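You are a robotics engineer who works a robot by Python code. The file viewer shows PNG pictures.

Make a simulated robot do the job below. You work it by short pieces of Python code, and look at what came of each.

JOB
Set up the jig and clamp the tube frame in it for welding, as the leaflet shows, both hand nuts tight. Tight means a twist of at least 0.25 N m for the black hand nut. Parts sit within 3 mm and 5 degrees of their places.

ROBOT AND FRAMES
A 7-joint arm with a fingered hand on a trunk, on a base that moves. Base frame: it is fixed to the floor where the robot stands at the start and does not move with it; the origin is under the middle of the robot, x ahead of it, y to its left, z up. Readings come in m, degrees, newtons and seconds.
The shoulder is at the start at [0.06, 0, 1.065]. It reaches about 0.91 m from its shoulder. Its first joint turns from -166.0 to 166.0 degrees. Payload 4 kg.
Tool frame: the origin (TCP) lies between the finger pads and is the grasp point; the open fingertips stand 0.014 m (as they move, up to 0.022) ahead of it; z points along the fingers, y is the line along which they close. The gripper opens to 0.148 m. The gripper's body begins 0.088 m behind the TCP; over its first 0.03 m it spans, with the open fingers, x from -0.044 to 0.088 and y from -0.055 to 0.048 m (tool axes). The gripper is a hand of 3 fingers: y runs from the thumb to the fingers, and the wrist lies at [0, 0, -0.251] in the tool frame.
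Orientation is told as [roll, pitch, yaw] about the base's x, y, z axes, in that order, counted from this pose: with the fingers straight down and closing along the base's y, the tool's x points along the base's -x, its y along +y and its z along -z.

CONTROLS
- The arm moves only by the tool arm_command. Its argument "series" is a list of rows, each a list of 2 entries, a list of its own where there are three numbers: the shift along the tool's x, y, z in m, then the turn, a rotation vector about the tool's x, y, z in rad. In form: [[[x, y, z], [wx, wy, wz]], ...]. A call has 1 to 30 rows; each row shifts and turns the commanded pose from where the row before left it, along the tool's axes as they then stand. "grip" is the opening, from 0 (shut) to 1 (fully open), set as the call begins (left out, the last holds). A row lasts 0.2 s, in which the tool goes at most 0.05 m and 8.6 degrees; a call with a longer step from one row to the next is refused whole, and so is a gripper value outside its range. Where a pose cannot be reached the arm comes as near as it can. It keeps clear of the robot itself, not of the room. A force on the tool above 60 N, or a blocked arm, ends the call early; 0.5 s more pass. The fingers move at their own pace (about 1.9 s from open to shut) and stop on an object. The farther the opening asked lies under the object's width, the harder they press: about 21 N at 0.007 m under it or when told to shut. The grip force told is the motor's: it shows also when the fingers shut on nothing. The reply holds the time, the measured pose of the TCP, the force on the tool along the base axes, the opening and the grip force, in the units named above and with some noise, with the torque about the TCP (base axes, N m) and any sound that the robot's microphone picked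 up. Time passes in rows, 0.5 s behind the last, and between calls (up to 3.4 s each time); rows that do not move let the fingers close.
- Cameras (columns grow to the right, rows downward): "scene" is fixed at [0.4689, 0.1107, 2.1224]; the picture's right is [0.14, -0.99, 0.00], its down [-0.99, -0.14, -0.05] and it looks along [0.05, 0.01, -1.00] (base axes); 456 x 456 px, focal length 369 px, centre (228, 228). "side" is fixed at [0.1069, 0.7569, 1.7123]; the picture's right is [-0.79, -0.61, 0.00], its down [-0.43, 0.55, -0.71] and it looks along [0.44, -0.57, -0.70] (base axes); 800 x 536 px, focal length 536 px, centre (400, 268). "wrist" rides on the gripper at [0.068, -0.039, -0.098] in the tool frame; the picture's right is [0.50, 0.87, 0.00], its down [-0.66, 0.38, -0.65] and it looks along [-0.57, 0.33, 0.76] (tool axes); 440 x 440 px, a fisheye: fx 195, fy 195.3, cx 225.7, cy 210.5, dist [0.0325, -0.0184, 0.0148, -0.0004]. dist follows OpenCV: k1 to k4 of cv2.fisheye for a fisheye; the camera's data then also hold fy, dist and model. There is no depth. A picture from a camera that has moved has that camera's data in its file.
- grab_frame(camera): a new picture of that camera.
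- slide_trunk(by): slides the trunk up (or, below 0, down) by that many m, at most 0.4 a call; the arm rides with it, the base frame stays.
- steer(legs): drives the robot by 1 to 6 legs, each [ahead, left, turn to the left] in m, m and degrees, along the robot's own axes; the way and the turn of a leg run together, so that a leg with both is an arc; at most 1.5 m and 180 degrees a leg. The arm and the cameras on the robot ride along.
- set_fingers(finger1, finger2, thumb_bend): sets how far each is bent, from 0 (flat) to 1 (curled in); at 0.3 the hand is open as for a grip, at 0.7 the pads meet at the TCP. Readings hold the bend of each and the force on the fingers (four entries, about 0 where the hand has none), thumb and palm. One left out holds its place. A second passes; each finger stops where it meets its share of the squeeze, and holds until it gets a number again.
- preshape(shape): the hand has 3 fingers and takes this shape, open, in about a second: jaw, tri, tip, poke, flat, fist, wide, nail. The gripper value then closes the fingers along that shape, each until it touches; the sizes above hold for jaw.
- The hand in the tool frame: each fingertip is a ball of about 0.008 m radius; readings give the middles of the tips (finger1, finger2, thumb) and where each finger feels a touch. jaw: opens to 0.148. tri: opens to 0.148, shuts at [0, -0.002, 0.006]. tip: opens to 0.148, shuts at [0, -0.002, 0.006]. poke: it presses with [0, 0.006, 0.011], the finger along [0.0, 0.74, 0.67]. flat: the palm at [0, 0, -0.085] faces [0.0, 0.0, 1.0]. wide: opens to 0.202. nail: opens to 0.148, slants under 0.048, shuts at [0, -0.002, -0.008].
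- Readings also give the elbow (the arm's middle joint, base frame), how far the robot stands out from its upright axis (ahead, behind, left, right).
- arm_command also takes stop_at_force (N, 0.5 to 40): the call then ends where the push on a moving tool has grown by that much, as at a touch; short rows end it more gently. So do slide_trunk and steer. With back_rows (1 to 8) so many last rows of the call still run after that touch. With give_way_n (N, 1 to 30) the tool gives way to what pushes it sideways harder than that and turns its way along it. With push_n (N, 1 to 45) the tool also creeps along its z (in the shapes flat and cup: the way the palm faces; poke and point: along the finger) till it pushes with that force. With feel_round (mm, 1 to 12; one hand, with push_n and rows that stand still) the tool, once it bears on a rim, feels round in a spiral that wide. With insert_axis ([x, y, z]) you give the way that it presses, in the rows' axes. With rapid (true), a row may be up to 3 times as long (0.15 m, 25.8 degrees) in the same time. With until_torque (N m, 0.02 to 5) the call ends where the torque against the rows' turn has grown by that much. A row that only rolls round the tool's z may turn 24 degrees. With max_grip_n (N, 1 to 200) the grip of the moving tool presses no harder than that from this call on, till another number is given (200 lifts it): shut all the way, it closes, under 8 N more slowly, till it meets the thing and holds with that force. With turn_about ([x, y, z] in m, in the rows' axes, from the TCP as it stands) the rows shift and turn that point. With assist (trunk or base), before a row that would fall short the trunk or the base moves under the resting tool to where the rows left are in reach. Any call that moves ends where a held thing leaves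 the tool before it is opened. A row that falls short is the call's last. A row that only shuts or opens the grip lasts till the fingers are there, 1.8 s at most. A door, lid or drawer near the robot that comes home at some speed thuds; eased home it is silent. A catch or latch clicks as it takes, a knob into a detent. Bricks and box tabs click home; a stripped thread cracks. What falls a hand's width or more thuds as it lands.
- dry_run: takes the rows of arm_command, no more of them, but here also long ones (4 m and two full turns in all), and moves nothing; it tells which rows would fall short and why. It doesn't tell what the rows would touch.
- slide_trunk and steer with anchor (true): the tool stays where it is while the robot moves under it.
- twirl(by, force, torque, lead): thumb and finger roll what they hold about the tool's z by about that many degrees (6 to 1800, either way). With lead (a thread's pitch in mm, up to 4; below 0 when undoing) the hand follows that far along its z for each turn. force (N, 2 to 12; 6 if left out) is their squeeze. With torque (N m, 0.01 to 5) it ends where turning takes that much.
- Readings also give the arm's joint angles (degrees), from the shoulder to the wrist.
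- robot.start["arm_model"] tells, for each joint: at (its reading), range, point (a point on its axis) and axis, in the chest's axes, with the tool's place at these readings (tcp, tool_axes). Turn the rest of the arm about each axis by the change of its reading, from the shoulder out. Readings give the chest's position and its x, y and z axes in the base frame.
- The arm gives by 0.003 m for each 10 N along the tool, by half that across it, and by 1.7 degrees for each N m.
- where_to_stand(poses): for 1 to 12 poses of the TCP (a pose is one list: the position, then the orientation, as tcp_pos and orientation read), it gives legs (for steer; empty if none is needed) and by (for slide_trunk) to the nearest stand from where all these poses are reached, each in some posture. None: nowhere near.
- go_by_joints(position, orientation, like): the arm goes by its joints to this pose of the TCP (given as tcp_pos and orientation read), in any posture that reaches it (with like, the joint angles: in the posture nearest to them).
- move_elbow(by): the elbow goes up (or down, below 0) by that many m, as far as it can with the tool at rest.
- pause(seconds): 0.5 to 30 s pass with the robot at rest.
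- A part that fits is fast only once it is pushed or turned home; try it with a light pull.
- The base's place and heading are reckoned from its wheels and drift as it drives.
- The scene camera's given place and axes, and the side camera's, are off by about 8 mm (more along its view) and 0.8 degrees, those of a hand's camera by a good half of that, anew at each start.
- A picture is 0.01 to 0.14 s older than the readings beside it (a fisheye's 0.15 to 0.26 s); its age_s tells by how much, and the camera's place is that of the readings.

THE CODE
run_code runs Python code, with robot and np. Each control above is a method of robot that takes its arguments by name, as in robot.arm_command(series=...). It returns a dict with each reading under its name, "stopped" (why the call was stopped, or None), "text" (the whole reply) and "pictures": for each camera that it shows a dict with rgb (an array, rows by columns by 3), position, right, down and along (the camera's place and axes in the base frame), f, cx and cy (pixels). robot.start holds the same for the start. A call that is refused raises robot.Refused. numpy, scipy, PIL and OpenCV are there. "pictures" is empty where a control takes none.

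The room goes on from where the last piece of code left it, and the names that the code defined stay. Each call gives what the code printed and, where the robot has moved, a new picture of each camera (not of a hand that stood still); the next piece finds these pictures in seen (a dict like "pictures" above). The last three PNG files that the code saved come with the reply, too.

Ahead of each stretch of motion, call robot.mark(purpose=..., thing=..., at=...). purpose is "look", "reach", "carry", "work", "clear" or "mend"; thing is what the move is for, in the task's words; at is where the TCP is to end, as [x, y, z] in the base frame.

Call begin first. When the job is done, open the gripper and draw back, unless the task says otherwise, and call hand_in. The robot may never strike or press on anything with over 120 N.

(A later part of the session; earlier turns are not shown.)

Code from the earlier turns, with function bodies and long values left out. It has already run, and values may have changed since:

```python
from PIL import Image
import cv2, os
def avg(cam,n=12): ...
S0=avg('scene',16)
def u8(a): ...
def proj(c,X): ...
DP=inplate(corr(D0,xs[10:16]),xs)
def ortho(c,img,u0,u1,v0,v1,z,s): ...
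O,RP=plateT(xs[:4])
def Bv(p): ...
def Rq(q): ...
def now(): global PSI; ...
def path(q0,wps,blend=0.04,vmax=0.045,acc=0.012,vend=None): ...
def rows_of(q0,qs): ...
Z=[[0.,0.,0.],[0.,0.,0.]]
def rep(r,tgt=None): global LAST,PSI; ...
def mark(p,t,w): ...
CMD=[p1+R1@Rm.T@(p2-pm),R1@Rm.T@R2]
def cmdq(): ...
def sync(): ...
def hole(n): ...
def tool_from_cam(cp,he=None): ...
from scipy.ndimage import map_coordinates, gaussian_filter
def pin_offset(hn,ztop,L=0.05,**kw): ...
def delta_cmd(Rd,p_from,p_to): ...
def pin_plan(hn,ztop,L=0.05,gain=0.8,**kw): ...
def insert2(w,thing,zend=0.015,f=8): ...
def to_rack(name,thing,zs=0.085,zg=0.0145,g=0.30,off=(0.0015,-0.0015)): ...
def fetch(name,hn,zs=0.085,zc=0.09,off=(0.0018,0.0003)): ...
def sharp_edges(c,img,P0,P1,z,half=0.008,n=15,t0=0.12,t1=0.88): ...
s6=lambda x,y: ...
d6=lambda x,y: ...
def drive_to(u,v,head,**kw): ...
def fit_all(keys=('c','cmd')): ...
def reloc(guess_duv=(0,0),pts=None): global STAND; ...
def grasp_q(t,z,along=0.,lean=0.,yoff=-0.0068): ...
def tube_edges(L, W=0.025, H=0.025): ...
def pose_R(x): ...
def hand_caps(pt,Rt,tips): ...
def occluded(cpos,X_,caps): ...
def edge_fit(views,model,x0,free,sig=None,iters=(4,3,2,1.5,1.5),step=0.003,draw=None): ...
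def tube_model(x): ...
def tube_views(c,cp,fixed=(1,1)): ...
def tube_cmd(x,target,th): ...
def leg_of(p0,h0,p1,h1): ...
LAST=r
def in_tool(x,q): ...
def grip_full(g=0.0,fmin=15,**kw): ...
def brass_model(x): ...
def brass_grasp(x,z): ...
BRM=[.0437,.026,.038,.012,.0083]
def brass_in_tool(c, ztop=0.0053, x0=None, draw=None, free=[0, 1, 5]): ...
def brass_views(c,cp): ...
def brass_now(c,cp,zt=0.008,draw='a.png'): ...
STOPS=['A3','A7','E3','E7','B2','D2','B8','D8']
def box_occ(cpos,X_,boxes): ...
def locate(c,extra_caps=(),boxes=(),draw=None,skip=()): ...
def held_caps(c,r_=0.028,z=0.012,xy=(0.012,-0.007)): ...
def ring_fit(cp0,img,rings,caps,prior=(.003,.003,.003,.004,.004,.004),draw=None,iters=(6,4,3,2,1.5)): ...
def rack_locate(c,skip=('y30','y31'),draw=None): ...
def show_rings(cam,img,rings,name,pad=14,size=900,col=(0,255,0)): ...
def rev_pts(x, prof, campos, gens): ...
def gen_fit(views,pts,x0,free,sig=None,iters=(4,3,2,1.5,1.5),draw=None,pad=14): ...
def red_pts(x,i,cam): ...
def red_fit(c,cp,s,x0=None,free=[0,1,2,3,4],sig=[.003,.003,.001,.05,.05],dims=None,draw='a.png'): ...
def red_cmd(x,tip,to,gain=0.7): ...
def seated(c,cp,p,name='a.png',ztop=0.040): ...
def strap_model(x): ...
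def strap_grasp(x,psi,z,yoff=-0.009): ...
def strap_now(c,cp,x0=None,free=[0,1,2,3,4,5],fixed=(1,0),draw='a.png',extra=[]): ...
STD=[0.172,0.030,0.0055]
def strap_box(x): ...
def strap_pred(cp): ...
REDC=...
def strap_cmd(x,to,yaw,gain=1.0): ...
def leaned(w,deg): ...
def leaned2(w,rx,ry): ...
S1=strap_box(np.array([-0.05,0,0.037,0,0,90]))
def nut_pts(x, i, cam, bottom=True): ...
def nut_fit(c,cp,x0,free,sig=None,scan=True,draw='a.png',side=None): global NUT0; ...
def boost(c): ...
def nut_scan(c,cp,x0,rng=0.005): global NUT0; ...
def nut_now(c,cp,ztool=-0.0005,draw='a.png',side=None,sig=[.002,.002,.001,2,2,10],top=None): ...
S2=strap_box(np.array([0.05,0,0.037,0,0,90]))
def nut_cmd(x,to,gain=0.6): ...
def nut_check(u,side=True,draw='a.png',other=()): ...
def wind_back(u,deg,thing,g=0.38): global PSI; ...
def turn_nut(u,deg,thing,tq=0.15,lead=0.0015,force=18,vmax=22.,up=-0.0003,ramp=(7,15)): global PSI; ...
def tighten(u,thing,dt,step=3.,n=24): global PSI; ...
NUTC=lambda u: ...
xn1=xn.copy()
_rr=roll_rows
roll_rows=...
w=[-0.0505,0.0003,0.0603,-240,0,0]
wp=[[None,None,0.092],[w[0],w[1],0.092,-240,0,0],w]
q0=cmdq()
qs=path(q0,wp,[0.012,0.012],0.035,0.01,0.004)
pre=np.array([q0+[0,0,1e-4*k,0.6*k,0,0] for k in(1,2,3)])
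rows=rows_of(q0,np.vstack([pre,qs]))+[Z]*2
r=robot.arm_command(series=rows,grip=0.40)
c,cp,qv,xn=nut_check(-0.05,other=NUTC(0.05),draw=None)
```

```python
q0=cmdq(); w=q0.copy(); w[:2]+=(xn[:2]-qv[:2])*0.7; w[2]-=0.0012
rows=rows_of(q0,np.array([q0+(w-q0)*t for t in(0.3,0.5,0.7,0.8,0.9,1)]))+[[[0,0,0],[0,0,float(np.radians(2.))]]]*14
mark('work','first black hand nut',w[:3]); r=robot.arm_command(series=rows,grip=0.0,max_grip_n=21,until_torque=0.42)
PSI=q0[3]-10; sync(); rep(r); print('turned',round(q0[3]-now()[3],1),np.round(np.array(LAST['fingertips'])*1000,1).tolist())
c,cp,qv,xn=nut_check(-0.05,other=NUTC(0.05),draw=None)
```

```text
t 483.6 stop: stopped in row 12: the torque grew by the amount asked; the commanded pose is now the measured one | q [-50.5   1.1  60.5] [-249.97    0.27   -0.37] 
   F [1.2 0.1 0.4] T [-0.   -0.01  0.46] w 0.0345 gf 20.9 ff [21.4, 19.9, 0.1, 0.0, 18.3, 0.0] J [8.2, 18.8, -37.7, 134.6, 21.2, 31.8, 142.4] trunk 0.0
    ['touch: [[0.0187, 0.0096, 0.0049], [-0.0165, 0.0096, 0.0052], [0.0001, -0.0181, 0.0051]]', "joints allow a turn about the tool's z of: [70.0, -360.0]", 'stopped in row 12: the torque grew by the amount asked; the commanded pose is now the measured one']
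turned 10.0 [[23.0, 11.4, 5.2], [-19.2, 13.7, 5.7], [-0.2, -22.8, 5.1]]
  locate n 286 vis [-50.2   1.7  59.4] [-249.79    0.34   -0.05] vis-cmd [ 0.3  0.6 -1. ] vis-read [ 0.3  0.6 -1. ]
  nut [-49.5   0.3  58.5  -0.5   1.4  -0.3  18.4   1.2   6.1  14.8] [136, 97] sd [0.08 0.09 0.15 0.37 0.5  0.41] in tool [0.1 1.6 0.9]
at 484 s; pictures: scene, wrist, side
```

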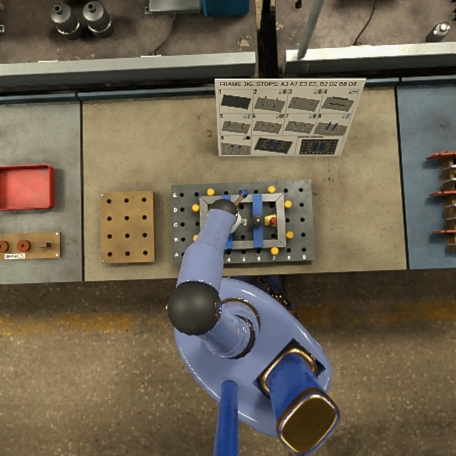

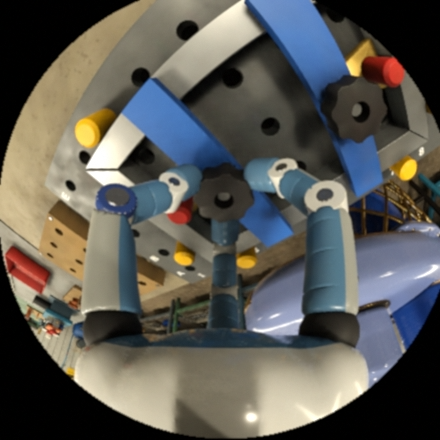

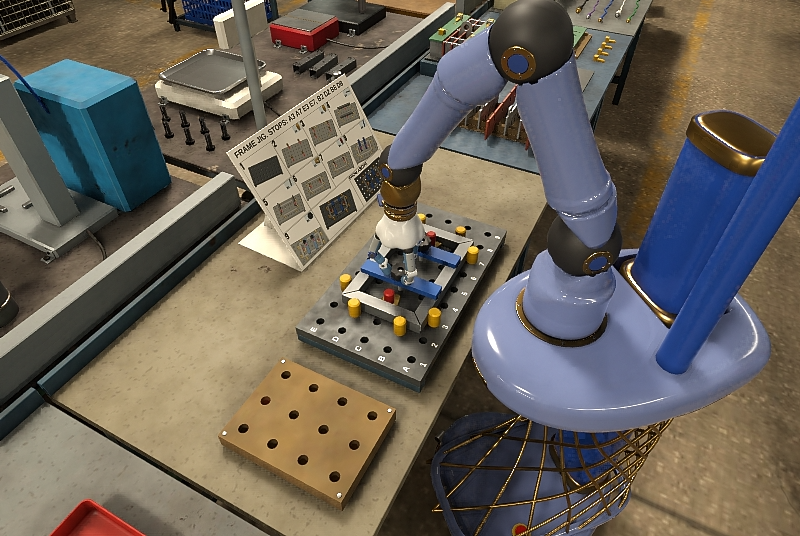

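```python
w=[-0.04,-0.02,0.22,-235,0,0]; wp=[[None,None,0.11],w]
mark('clear','first black hand nut',w[:3])
q0=cmdq(); qs=path(q0,wp,[0.03],0.04,0.012,0.007); pre=np.array([q0+[0,0,1e-4*k,0,0,0] for k in(1,2,3)])
rows=rows_of(q0,np.vstack([pre,qs]))+[Z]*2; d=robot.dry_run(series=rows)['text']; print(len(rows),d); assert 'every row' in d
r=robot.arm_command(series=rows,grip=0.8); assert not r['stopped'],r['text']
CMD[0],CMD[1]=Bv(qs[-1][:3]),RP@Rq(qs[-1]); rep(r,qs[-1])
c=avg('wrist',10); cp,qv=locate(c,REDC+S1+S2+NUTC(-0.05)+NUTC(0.05),skip=('C3','C7'),draw='b.png'); s=avg('side',10)
Image.fromarray(cv2.resize(u8(s['rgb'])[195:400,285:520],None,fx=5,fy=5,interpolation=cv2.INTER_CUBIC)).save('a.png')
print(STOPS)
```

```text
13 every row is in reach
fingertips at the last pose, as now bent (base frame): [[0.56, 0.114, 1.112], [0.529, 0.142, 1.112], [0.568, 0.154, 1.112]]
t 488.0 stop: None | q [-41.1 -19.9 218.9] [-235.84   -0.09    0.36] | err [-1.1  0.1 -1.1] [-0.84 -0.09  0.36]
   F [0.4 0.4 1.5] T [ 0.01  0.03 -0.01] w 0.1168 gf 0.1 ff [0.0, 0.1, 0.1, 0.1, 0.0, 0.0] J [-2.2, -9.5, -42.7, 125.8, -6.9, 61.4, 154.1] trunk 0.0
    ['mean force: [0.04, -0.14, 0.07]', "joints allow a turn about the tool's z of: [20.0, -360.0]"]
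  locate n 640 vis [-40.2 -18.9 219.5] [-235.93   -0.23    0.45] vis-cmd [-0.2  1.1 -0.5] vis-read [0.9 1.  0.6]
['A3', 'A7', 'E3', 'E7', 'B2', 'D2', 'B8', 'D8']
at 488 s; pictures: scene, wrist, side, b.png, a.png
```

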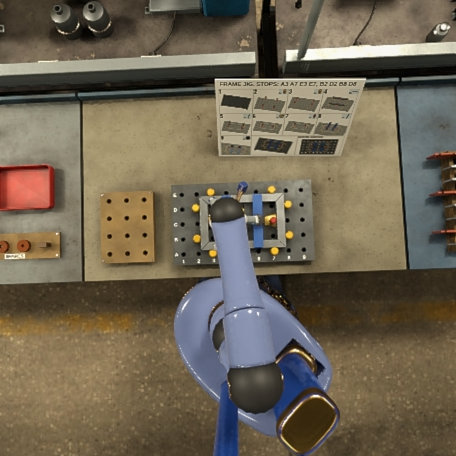

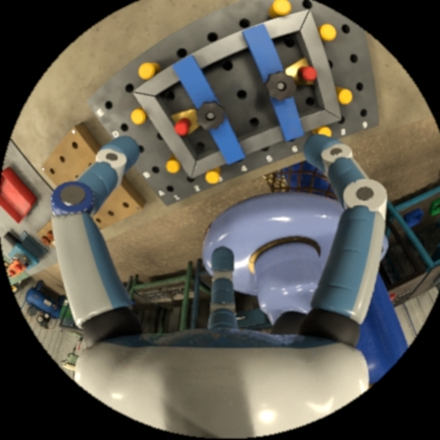

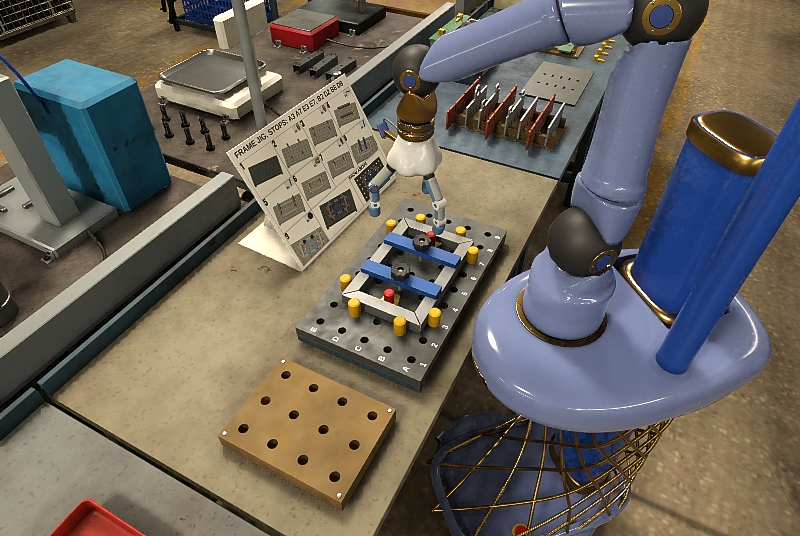

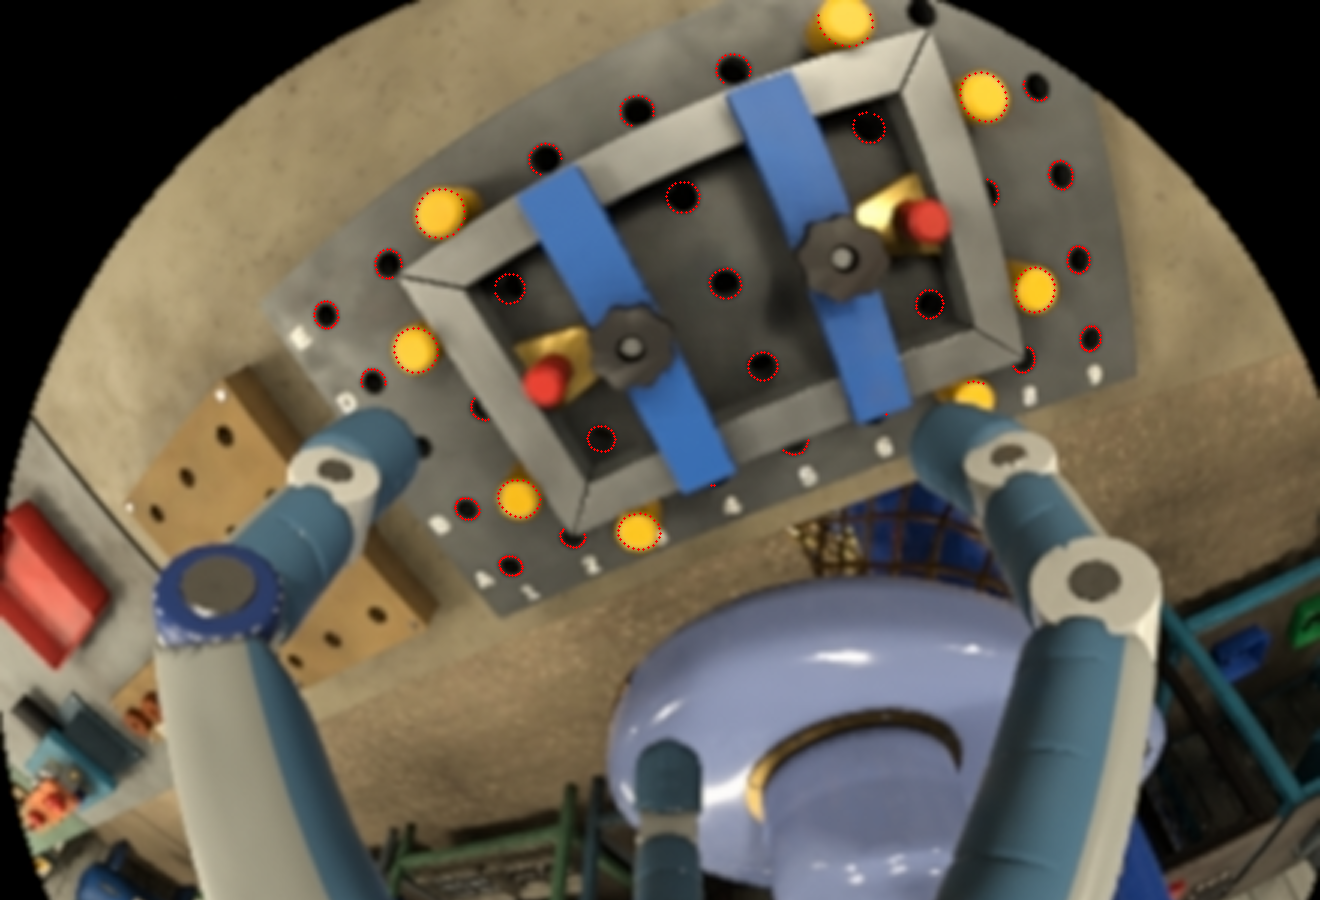

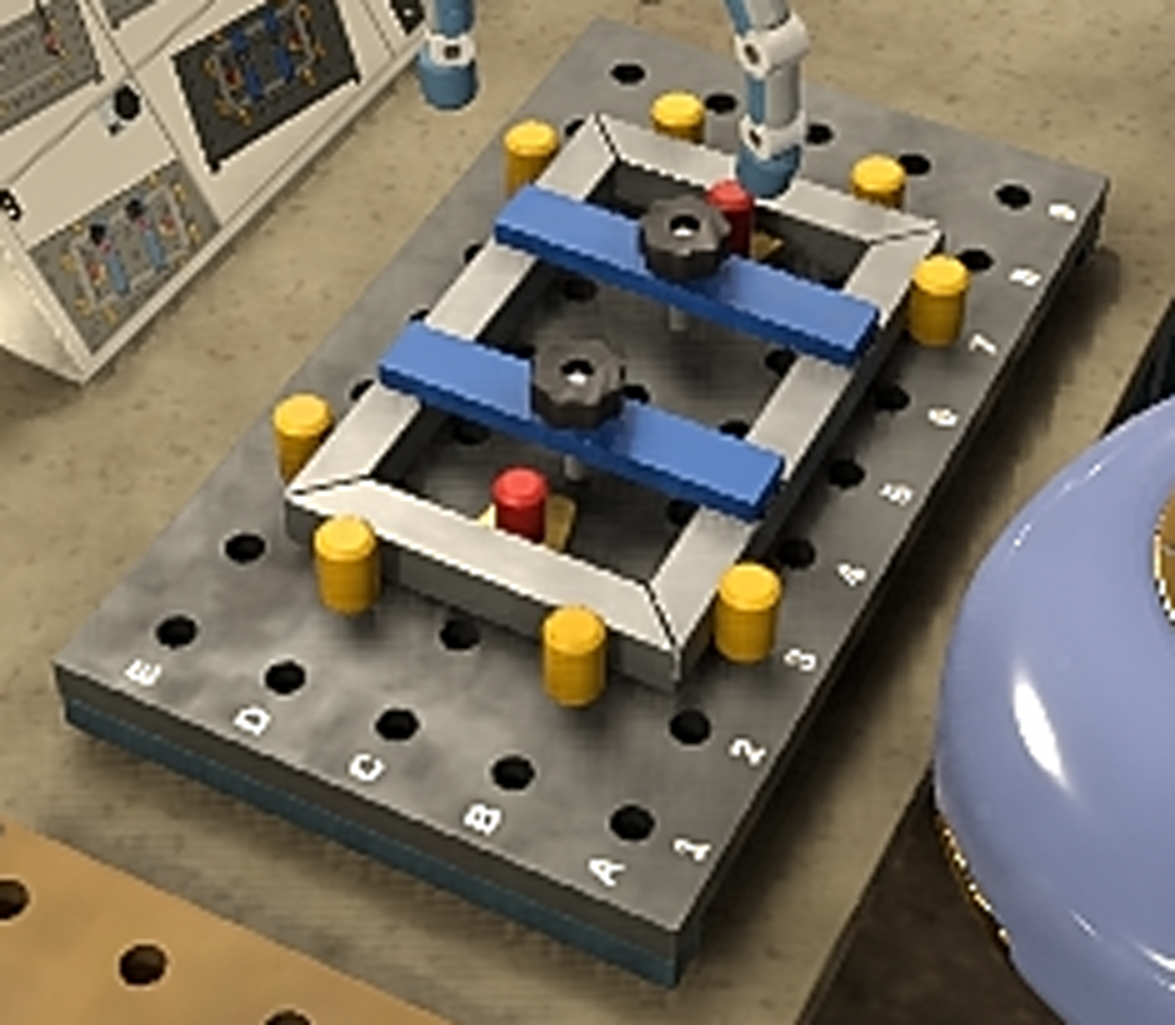

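```python
pt,Rt=tool_from_cam(cp); hc,body=hand_caps(pt,Rt,LAST['fingertips'])
stp=[(np.array([*hole(n),0.01]),np.array([*hole(n),0.024]),0.0125) for n in STOPS]; pins=[(np.array([u_,0,0.018]),np.array([u_,0,0.031]),0.0115) for u_ in(-.1,.1)]; NC=NUTC(-.05)+NUTC(.05)
for nm,x0 in[('A',[0,-.0755,.025,0,0,0,.276,.025]),('E',[0,.0755,.025,0,0,180,.276,.025]),('L',[-.1255,0,.025,0,0,-90,.176,.025]),('R',[.1255,0,.025,0,0,90,.176,.025])]:
    caps=hc+stp+pins+NC+S1+S2
    x,sd,n=edge_fit([(cp,c['rgb'],caps,0.4),(DP,s['rgb'],caps+body,0.6)],tube_model,x0,[0,1,5],iters=(2,1.5,1),step=0.002); print('tube',nm,np.round(x[:2]*1000,1),round(x[5],1),n)
for u_ in(-.05,.05):
    x,sd,n=edge_fit([(cp,c['rgb'],hc+NC,0.4),(DP,s['rgb'],hc+NC+body,0.6)],strap_model,np.r_[u_,0,.037,0,0,90,STD],[0,1,2,5],iters=(2,1.5,1),step=0.002); print('strap',np.round(x[:3]*1000,1),round(x[5],1),n)
for u_,yw in((-.1,90),(.1,-90)):
    x,sd,n=edge_fit([(cp,c['rgb'],hc+NC+pins,0.4)],brass_model,np.r_[u_,0,.010,0,0,yw,BRM],[0,1,5],sig=[.0005,.0005,5],iters=(2,1.5,1),step=0.001); print('brass',np.round(x[:3]*1000,1),round(x[5],1),n)
for nm,p,zt,rr in[('pin',(-.1,0),.04,.0103),('pin',(.1,0),.04,.0103)]+[(n_,hole(n_),.0335,.012) for n_ in STOPS]:
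    f=lambda x,i,cam: rev_pts(x,[(0,rr-.003,[(-100,100)]),(.003,rr,[(-180,170)])],np.array(cam['position']),[])
    x,sd,n=gen_fit([(cp,c['rgb'],hc,0.4),(DP,s['rgb'],hc+NC,0.6)],f,[*p,zt,0,0],[0,1,2],iters=(2,1.5,1)); print(nm,np.round(x[:3]*1000,1),n)
im=ortho(cp,c['rgb'],-.2,.2,-.13,.13,0.010,3500)
for u_,yw in((-.1,90),(.1,-90)):
    for a,b in brass_model(np.r_[u_,0,.010,0,0,yw,BRM])[:4]:
        for t in np.linspace(0,1,14): p=a+(b-a)*t; cv2.circle(im,(int((p[0]+.2)*3500),int((.13-p[1])*3500)),1,(0,255,0),-1)
Image.fromarray(im).save('a.png')
sc=avg('scene',8); Image.fromarray(np.hstack([cv2.resize(u8(i[60:300,60:440]),None,fx=2.4,fy=2.4,interpolation=cv2.INTER_CUBIC) for i in(S0['rgb'],sc['rgb'])])).save('b.png')
```

```text
tube A [  1.8 -75.5] 0.0 [182, 189]
tube E [-1.5 75.5] 180.0 [209, 184]
tube L [-125.8   -1.6] -90.1 [177, 167]
tube R [125.8   1.5] 90.1 [172, 153]
strap [-49.9  -0.2  36.9] 89.9 [153, 165]
strap [50.3  0.2 36.9] 89.2 [148, 167]
brass [-99.6   0.5  10. ] 90.5 [81]
brass [99.7  0.2 10. ] -90.5 [86]
pin [-99.5   0.   39.7] [52, 57]
pin [99.5  0.6 40.3] [52, 33]
A3 [-100.6 -100.    34. ] [56, 57]
A7 [ 100.5 -100.2   33.7] [6, 54]
E3 [-99.8 100.4  33.8] [57, 53]
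E7 [100.2  99.7  34.5] [42, 55]
B2 [-150.4  -50.1   34. ] [57, 57]
D2 [-150.1   50.6   33.9] [57, 57]
B8 [150.7 -50.1  33.7] [57, 55]
D8 [150.3  50.   34.2] [57, 57]
at 488 s; pictures: a.png, b.png
```

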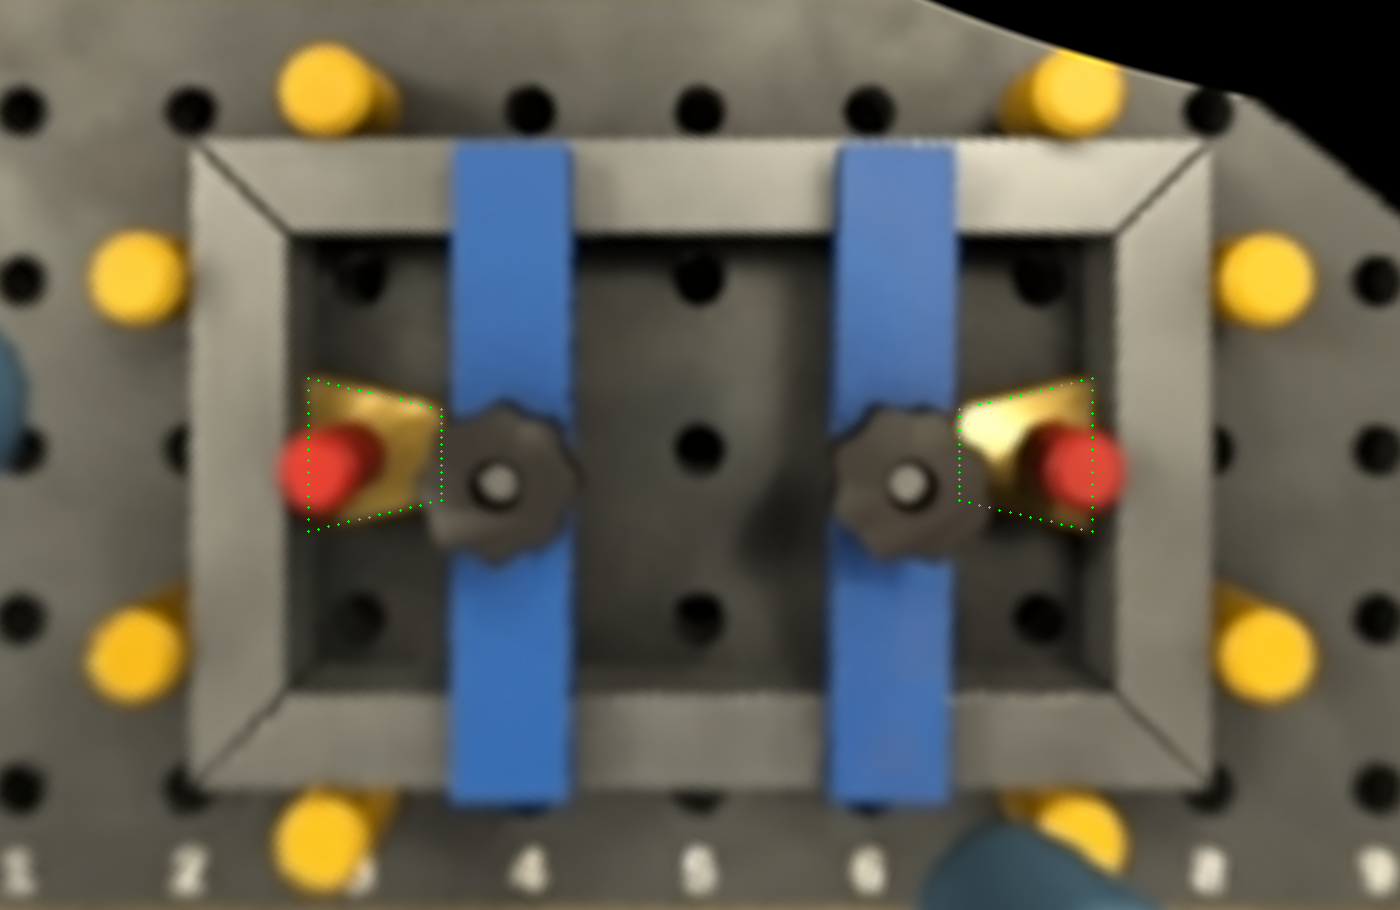

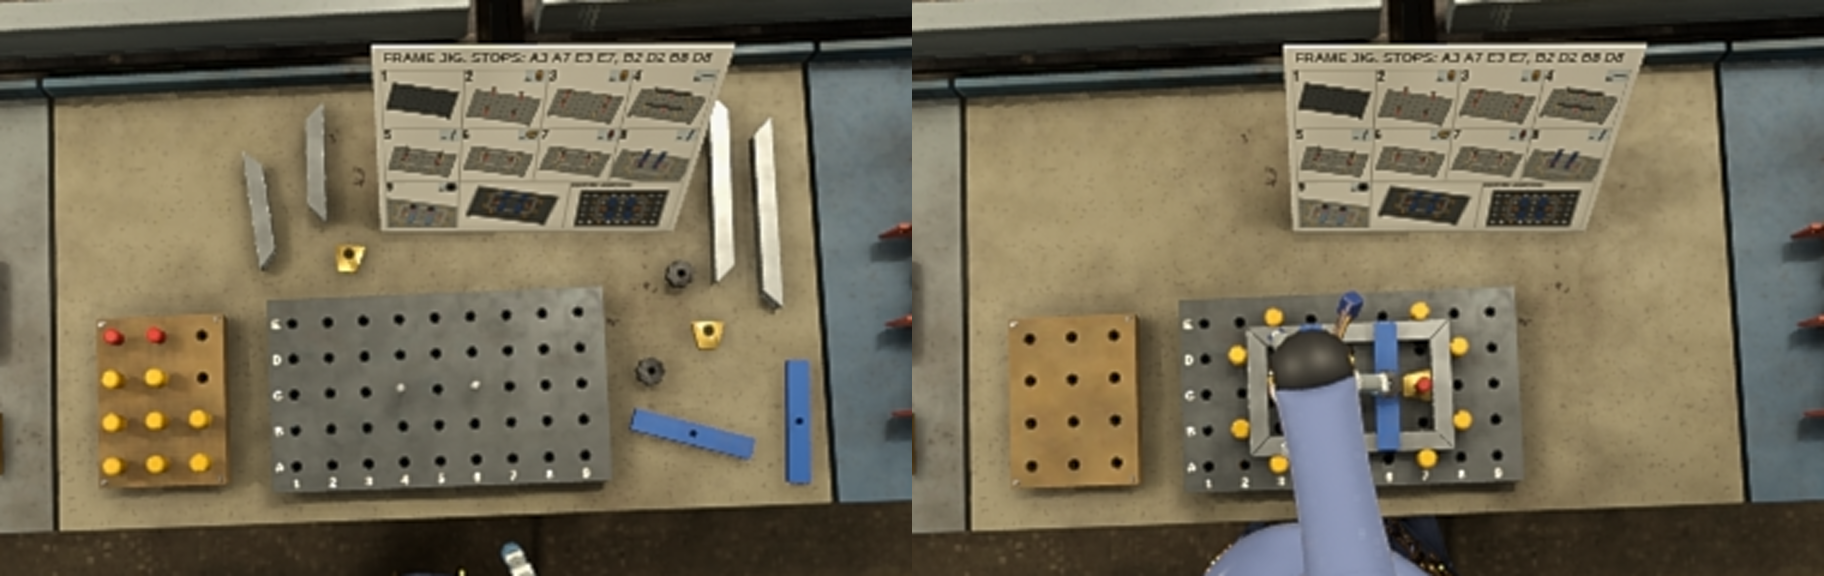

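```python
ims=[]
for su,sv in[(-1,1),(1,1),(-1,-1),(1,-1)]:
    u0,v0=su*0.1255,sv*0.0755; S_=10000; im=ortho(cp,c['rgb'],u0-.022,u0+.022,v0-.022,v0+.022,0.025,S_)
    # darkest line across the mitre
    t=np.linspace(-0.008,0.008,17); n_=np.linspace(-0.004,0.004,81); P_=np.array([[u0+su*a+su*b*.7071,v0+sv*a-sv*b*.7071,0.025] for b in n_ for a in t]); p=proj(cp,P_)-.5
    g=map_coordinates(c['rgb'].mean(2),[p[:,1],p[:,0]],order=3).reshape(81,17).mean(1); print((su,sv),'joint off nominal by',round(n_[g.argmin()]*1000,1),'mm')
    for a in np.linspace(0,1,16):
        for q_ in[(0.138,0.088-0.034*a),(0.138-0.034*a,0.088),(0.138-0.025*a,0.088-0.025*a)]:
            cv2.circle(im,(int((su*q_[0]-u0+.022)*S_),int((v0+.022-sv*q_[1])*S_)),1,(0,255,0),-1)
    ims.append(cv2.resize(im,(440,440)))
Image.fromarray(np.vstack([np.hstack(ims[:2]),np.hstack(ims[2:])])).save('a.png')
```

```text
(-1, 1) joint off nominal by -0.3 mm
(1, 1) joint off nominal by 0.3 mm
(-1, -1) joint off nominal by 0.3 mm
(1, -1) joint off nominal by 0.3 mm
at 488 s; pictures: a.png
```

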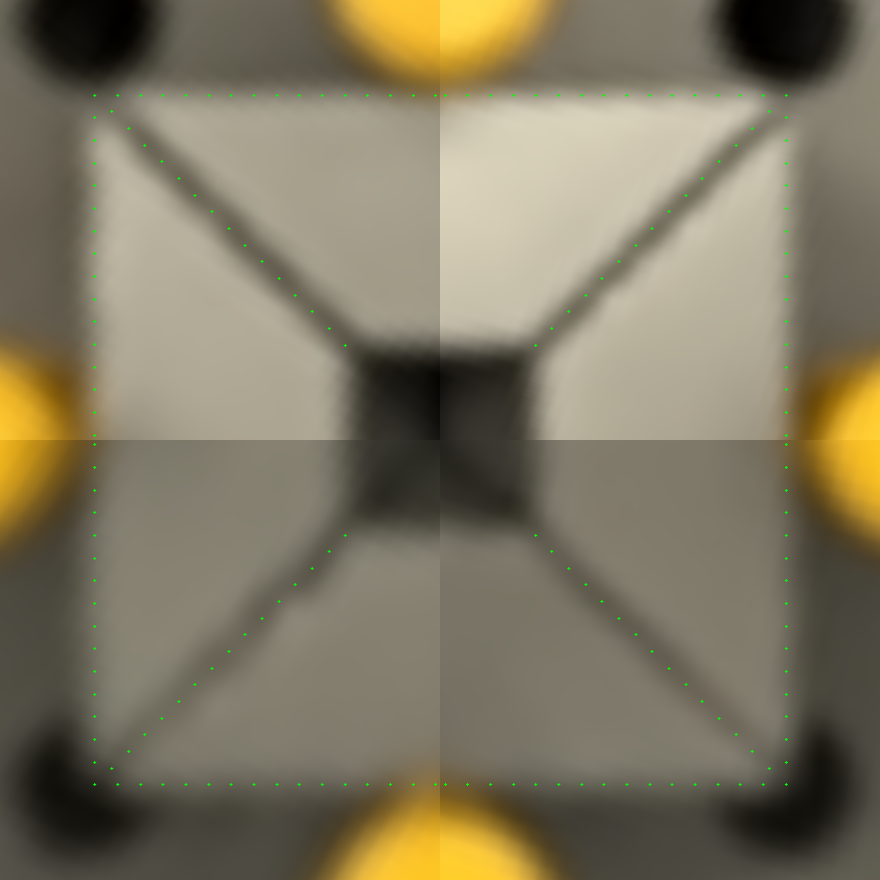

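Request:
hand_in()

```text
Handed in.
```

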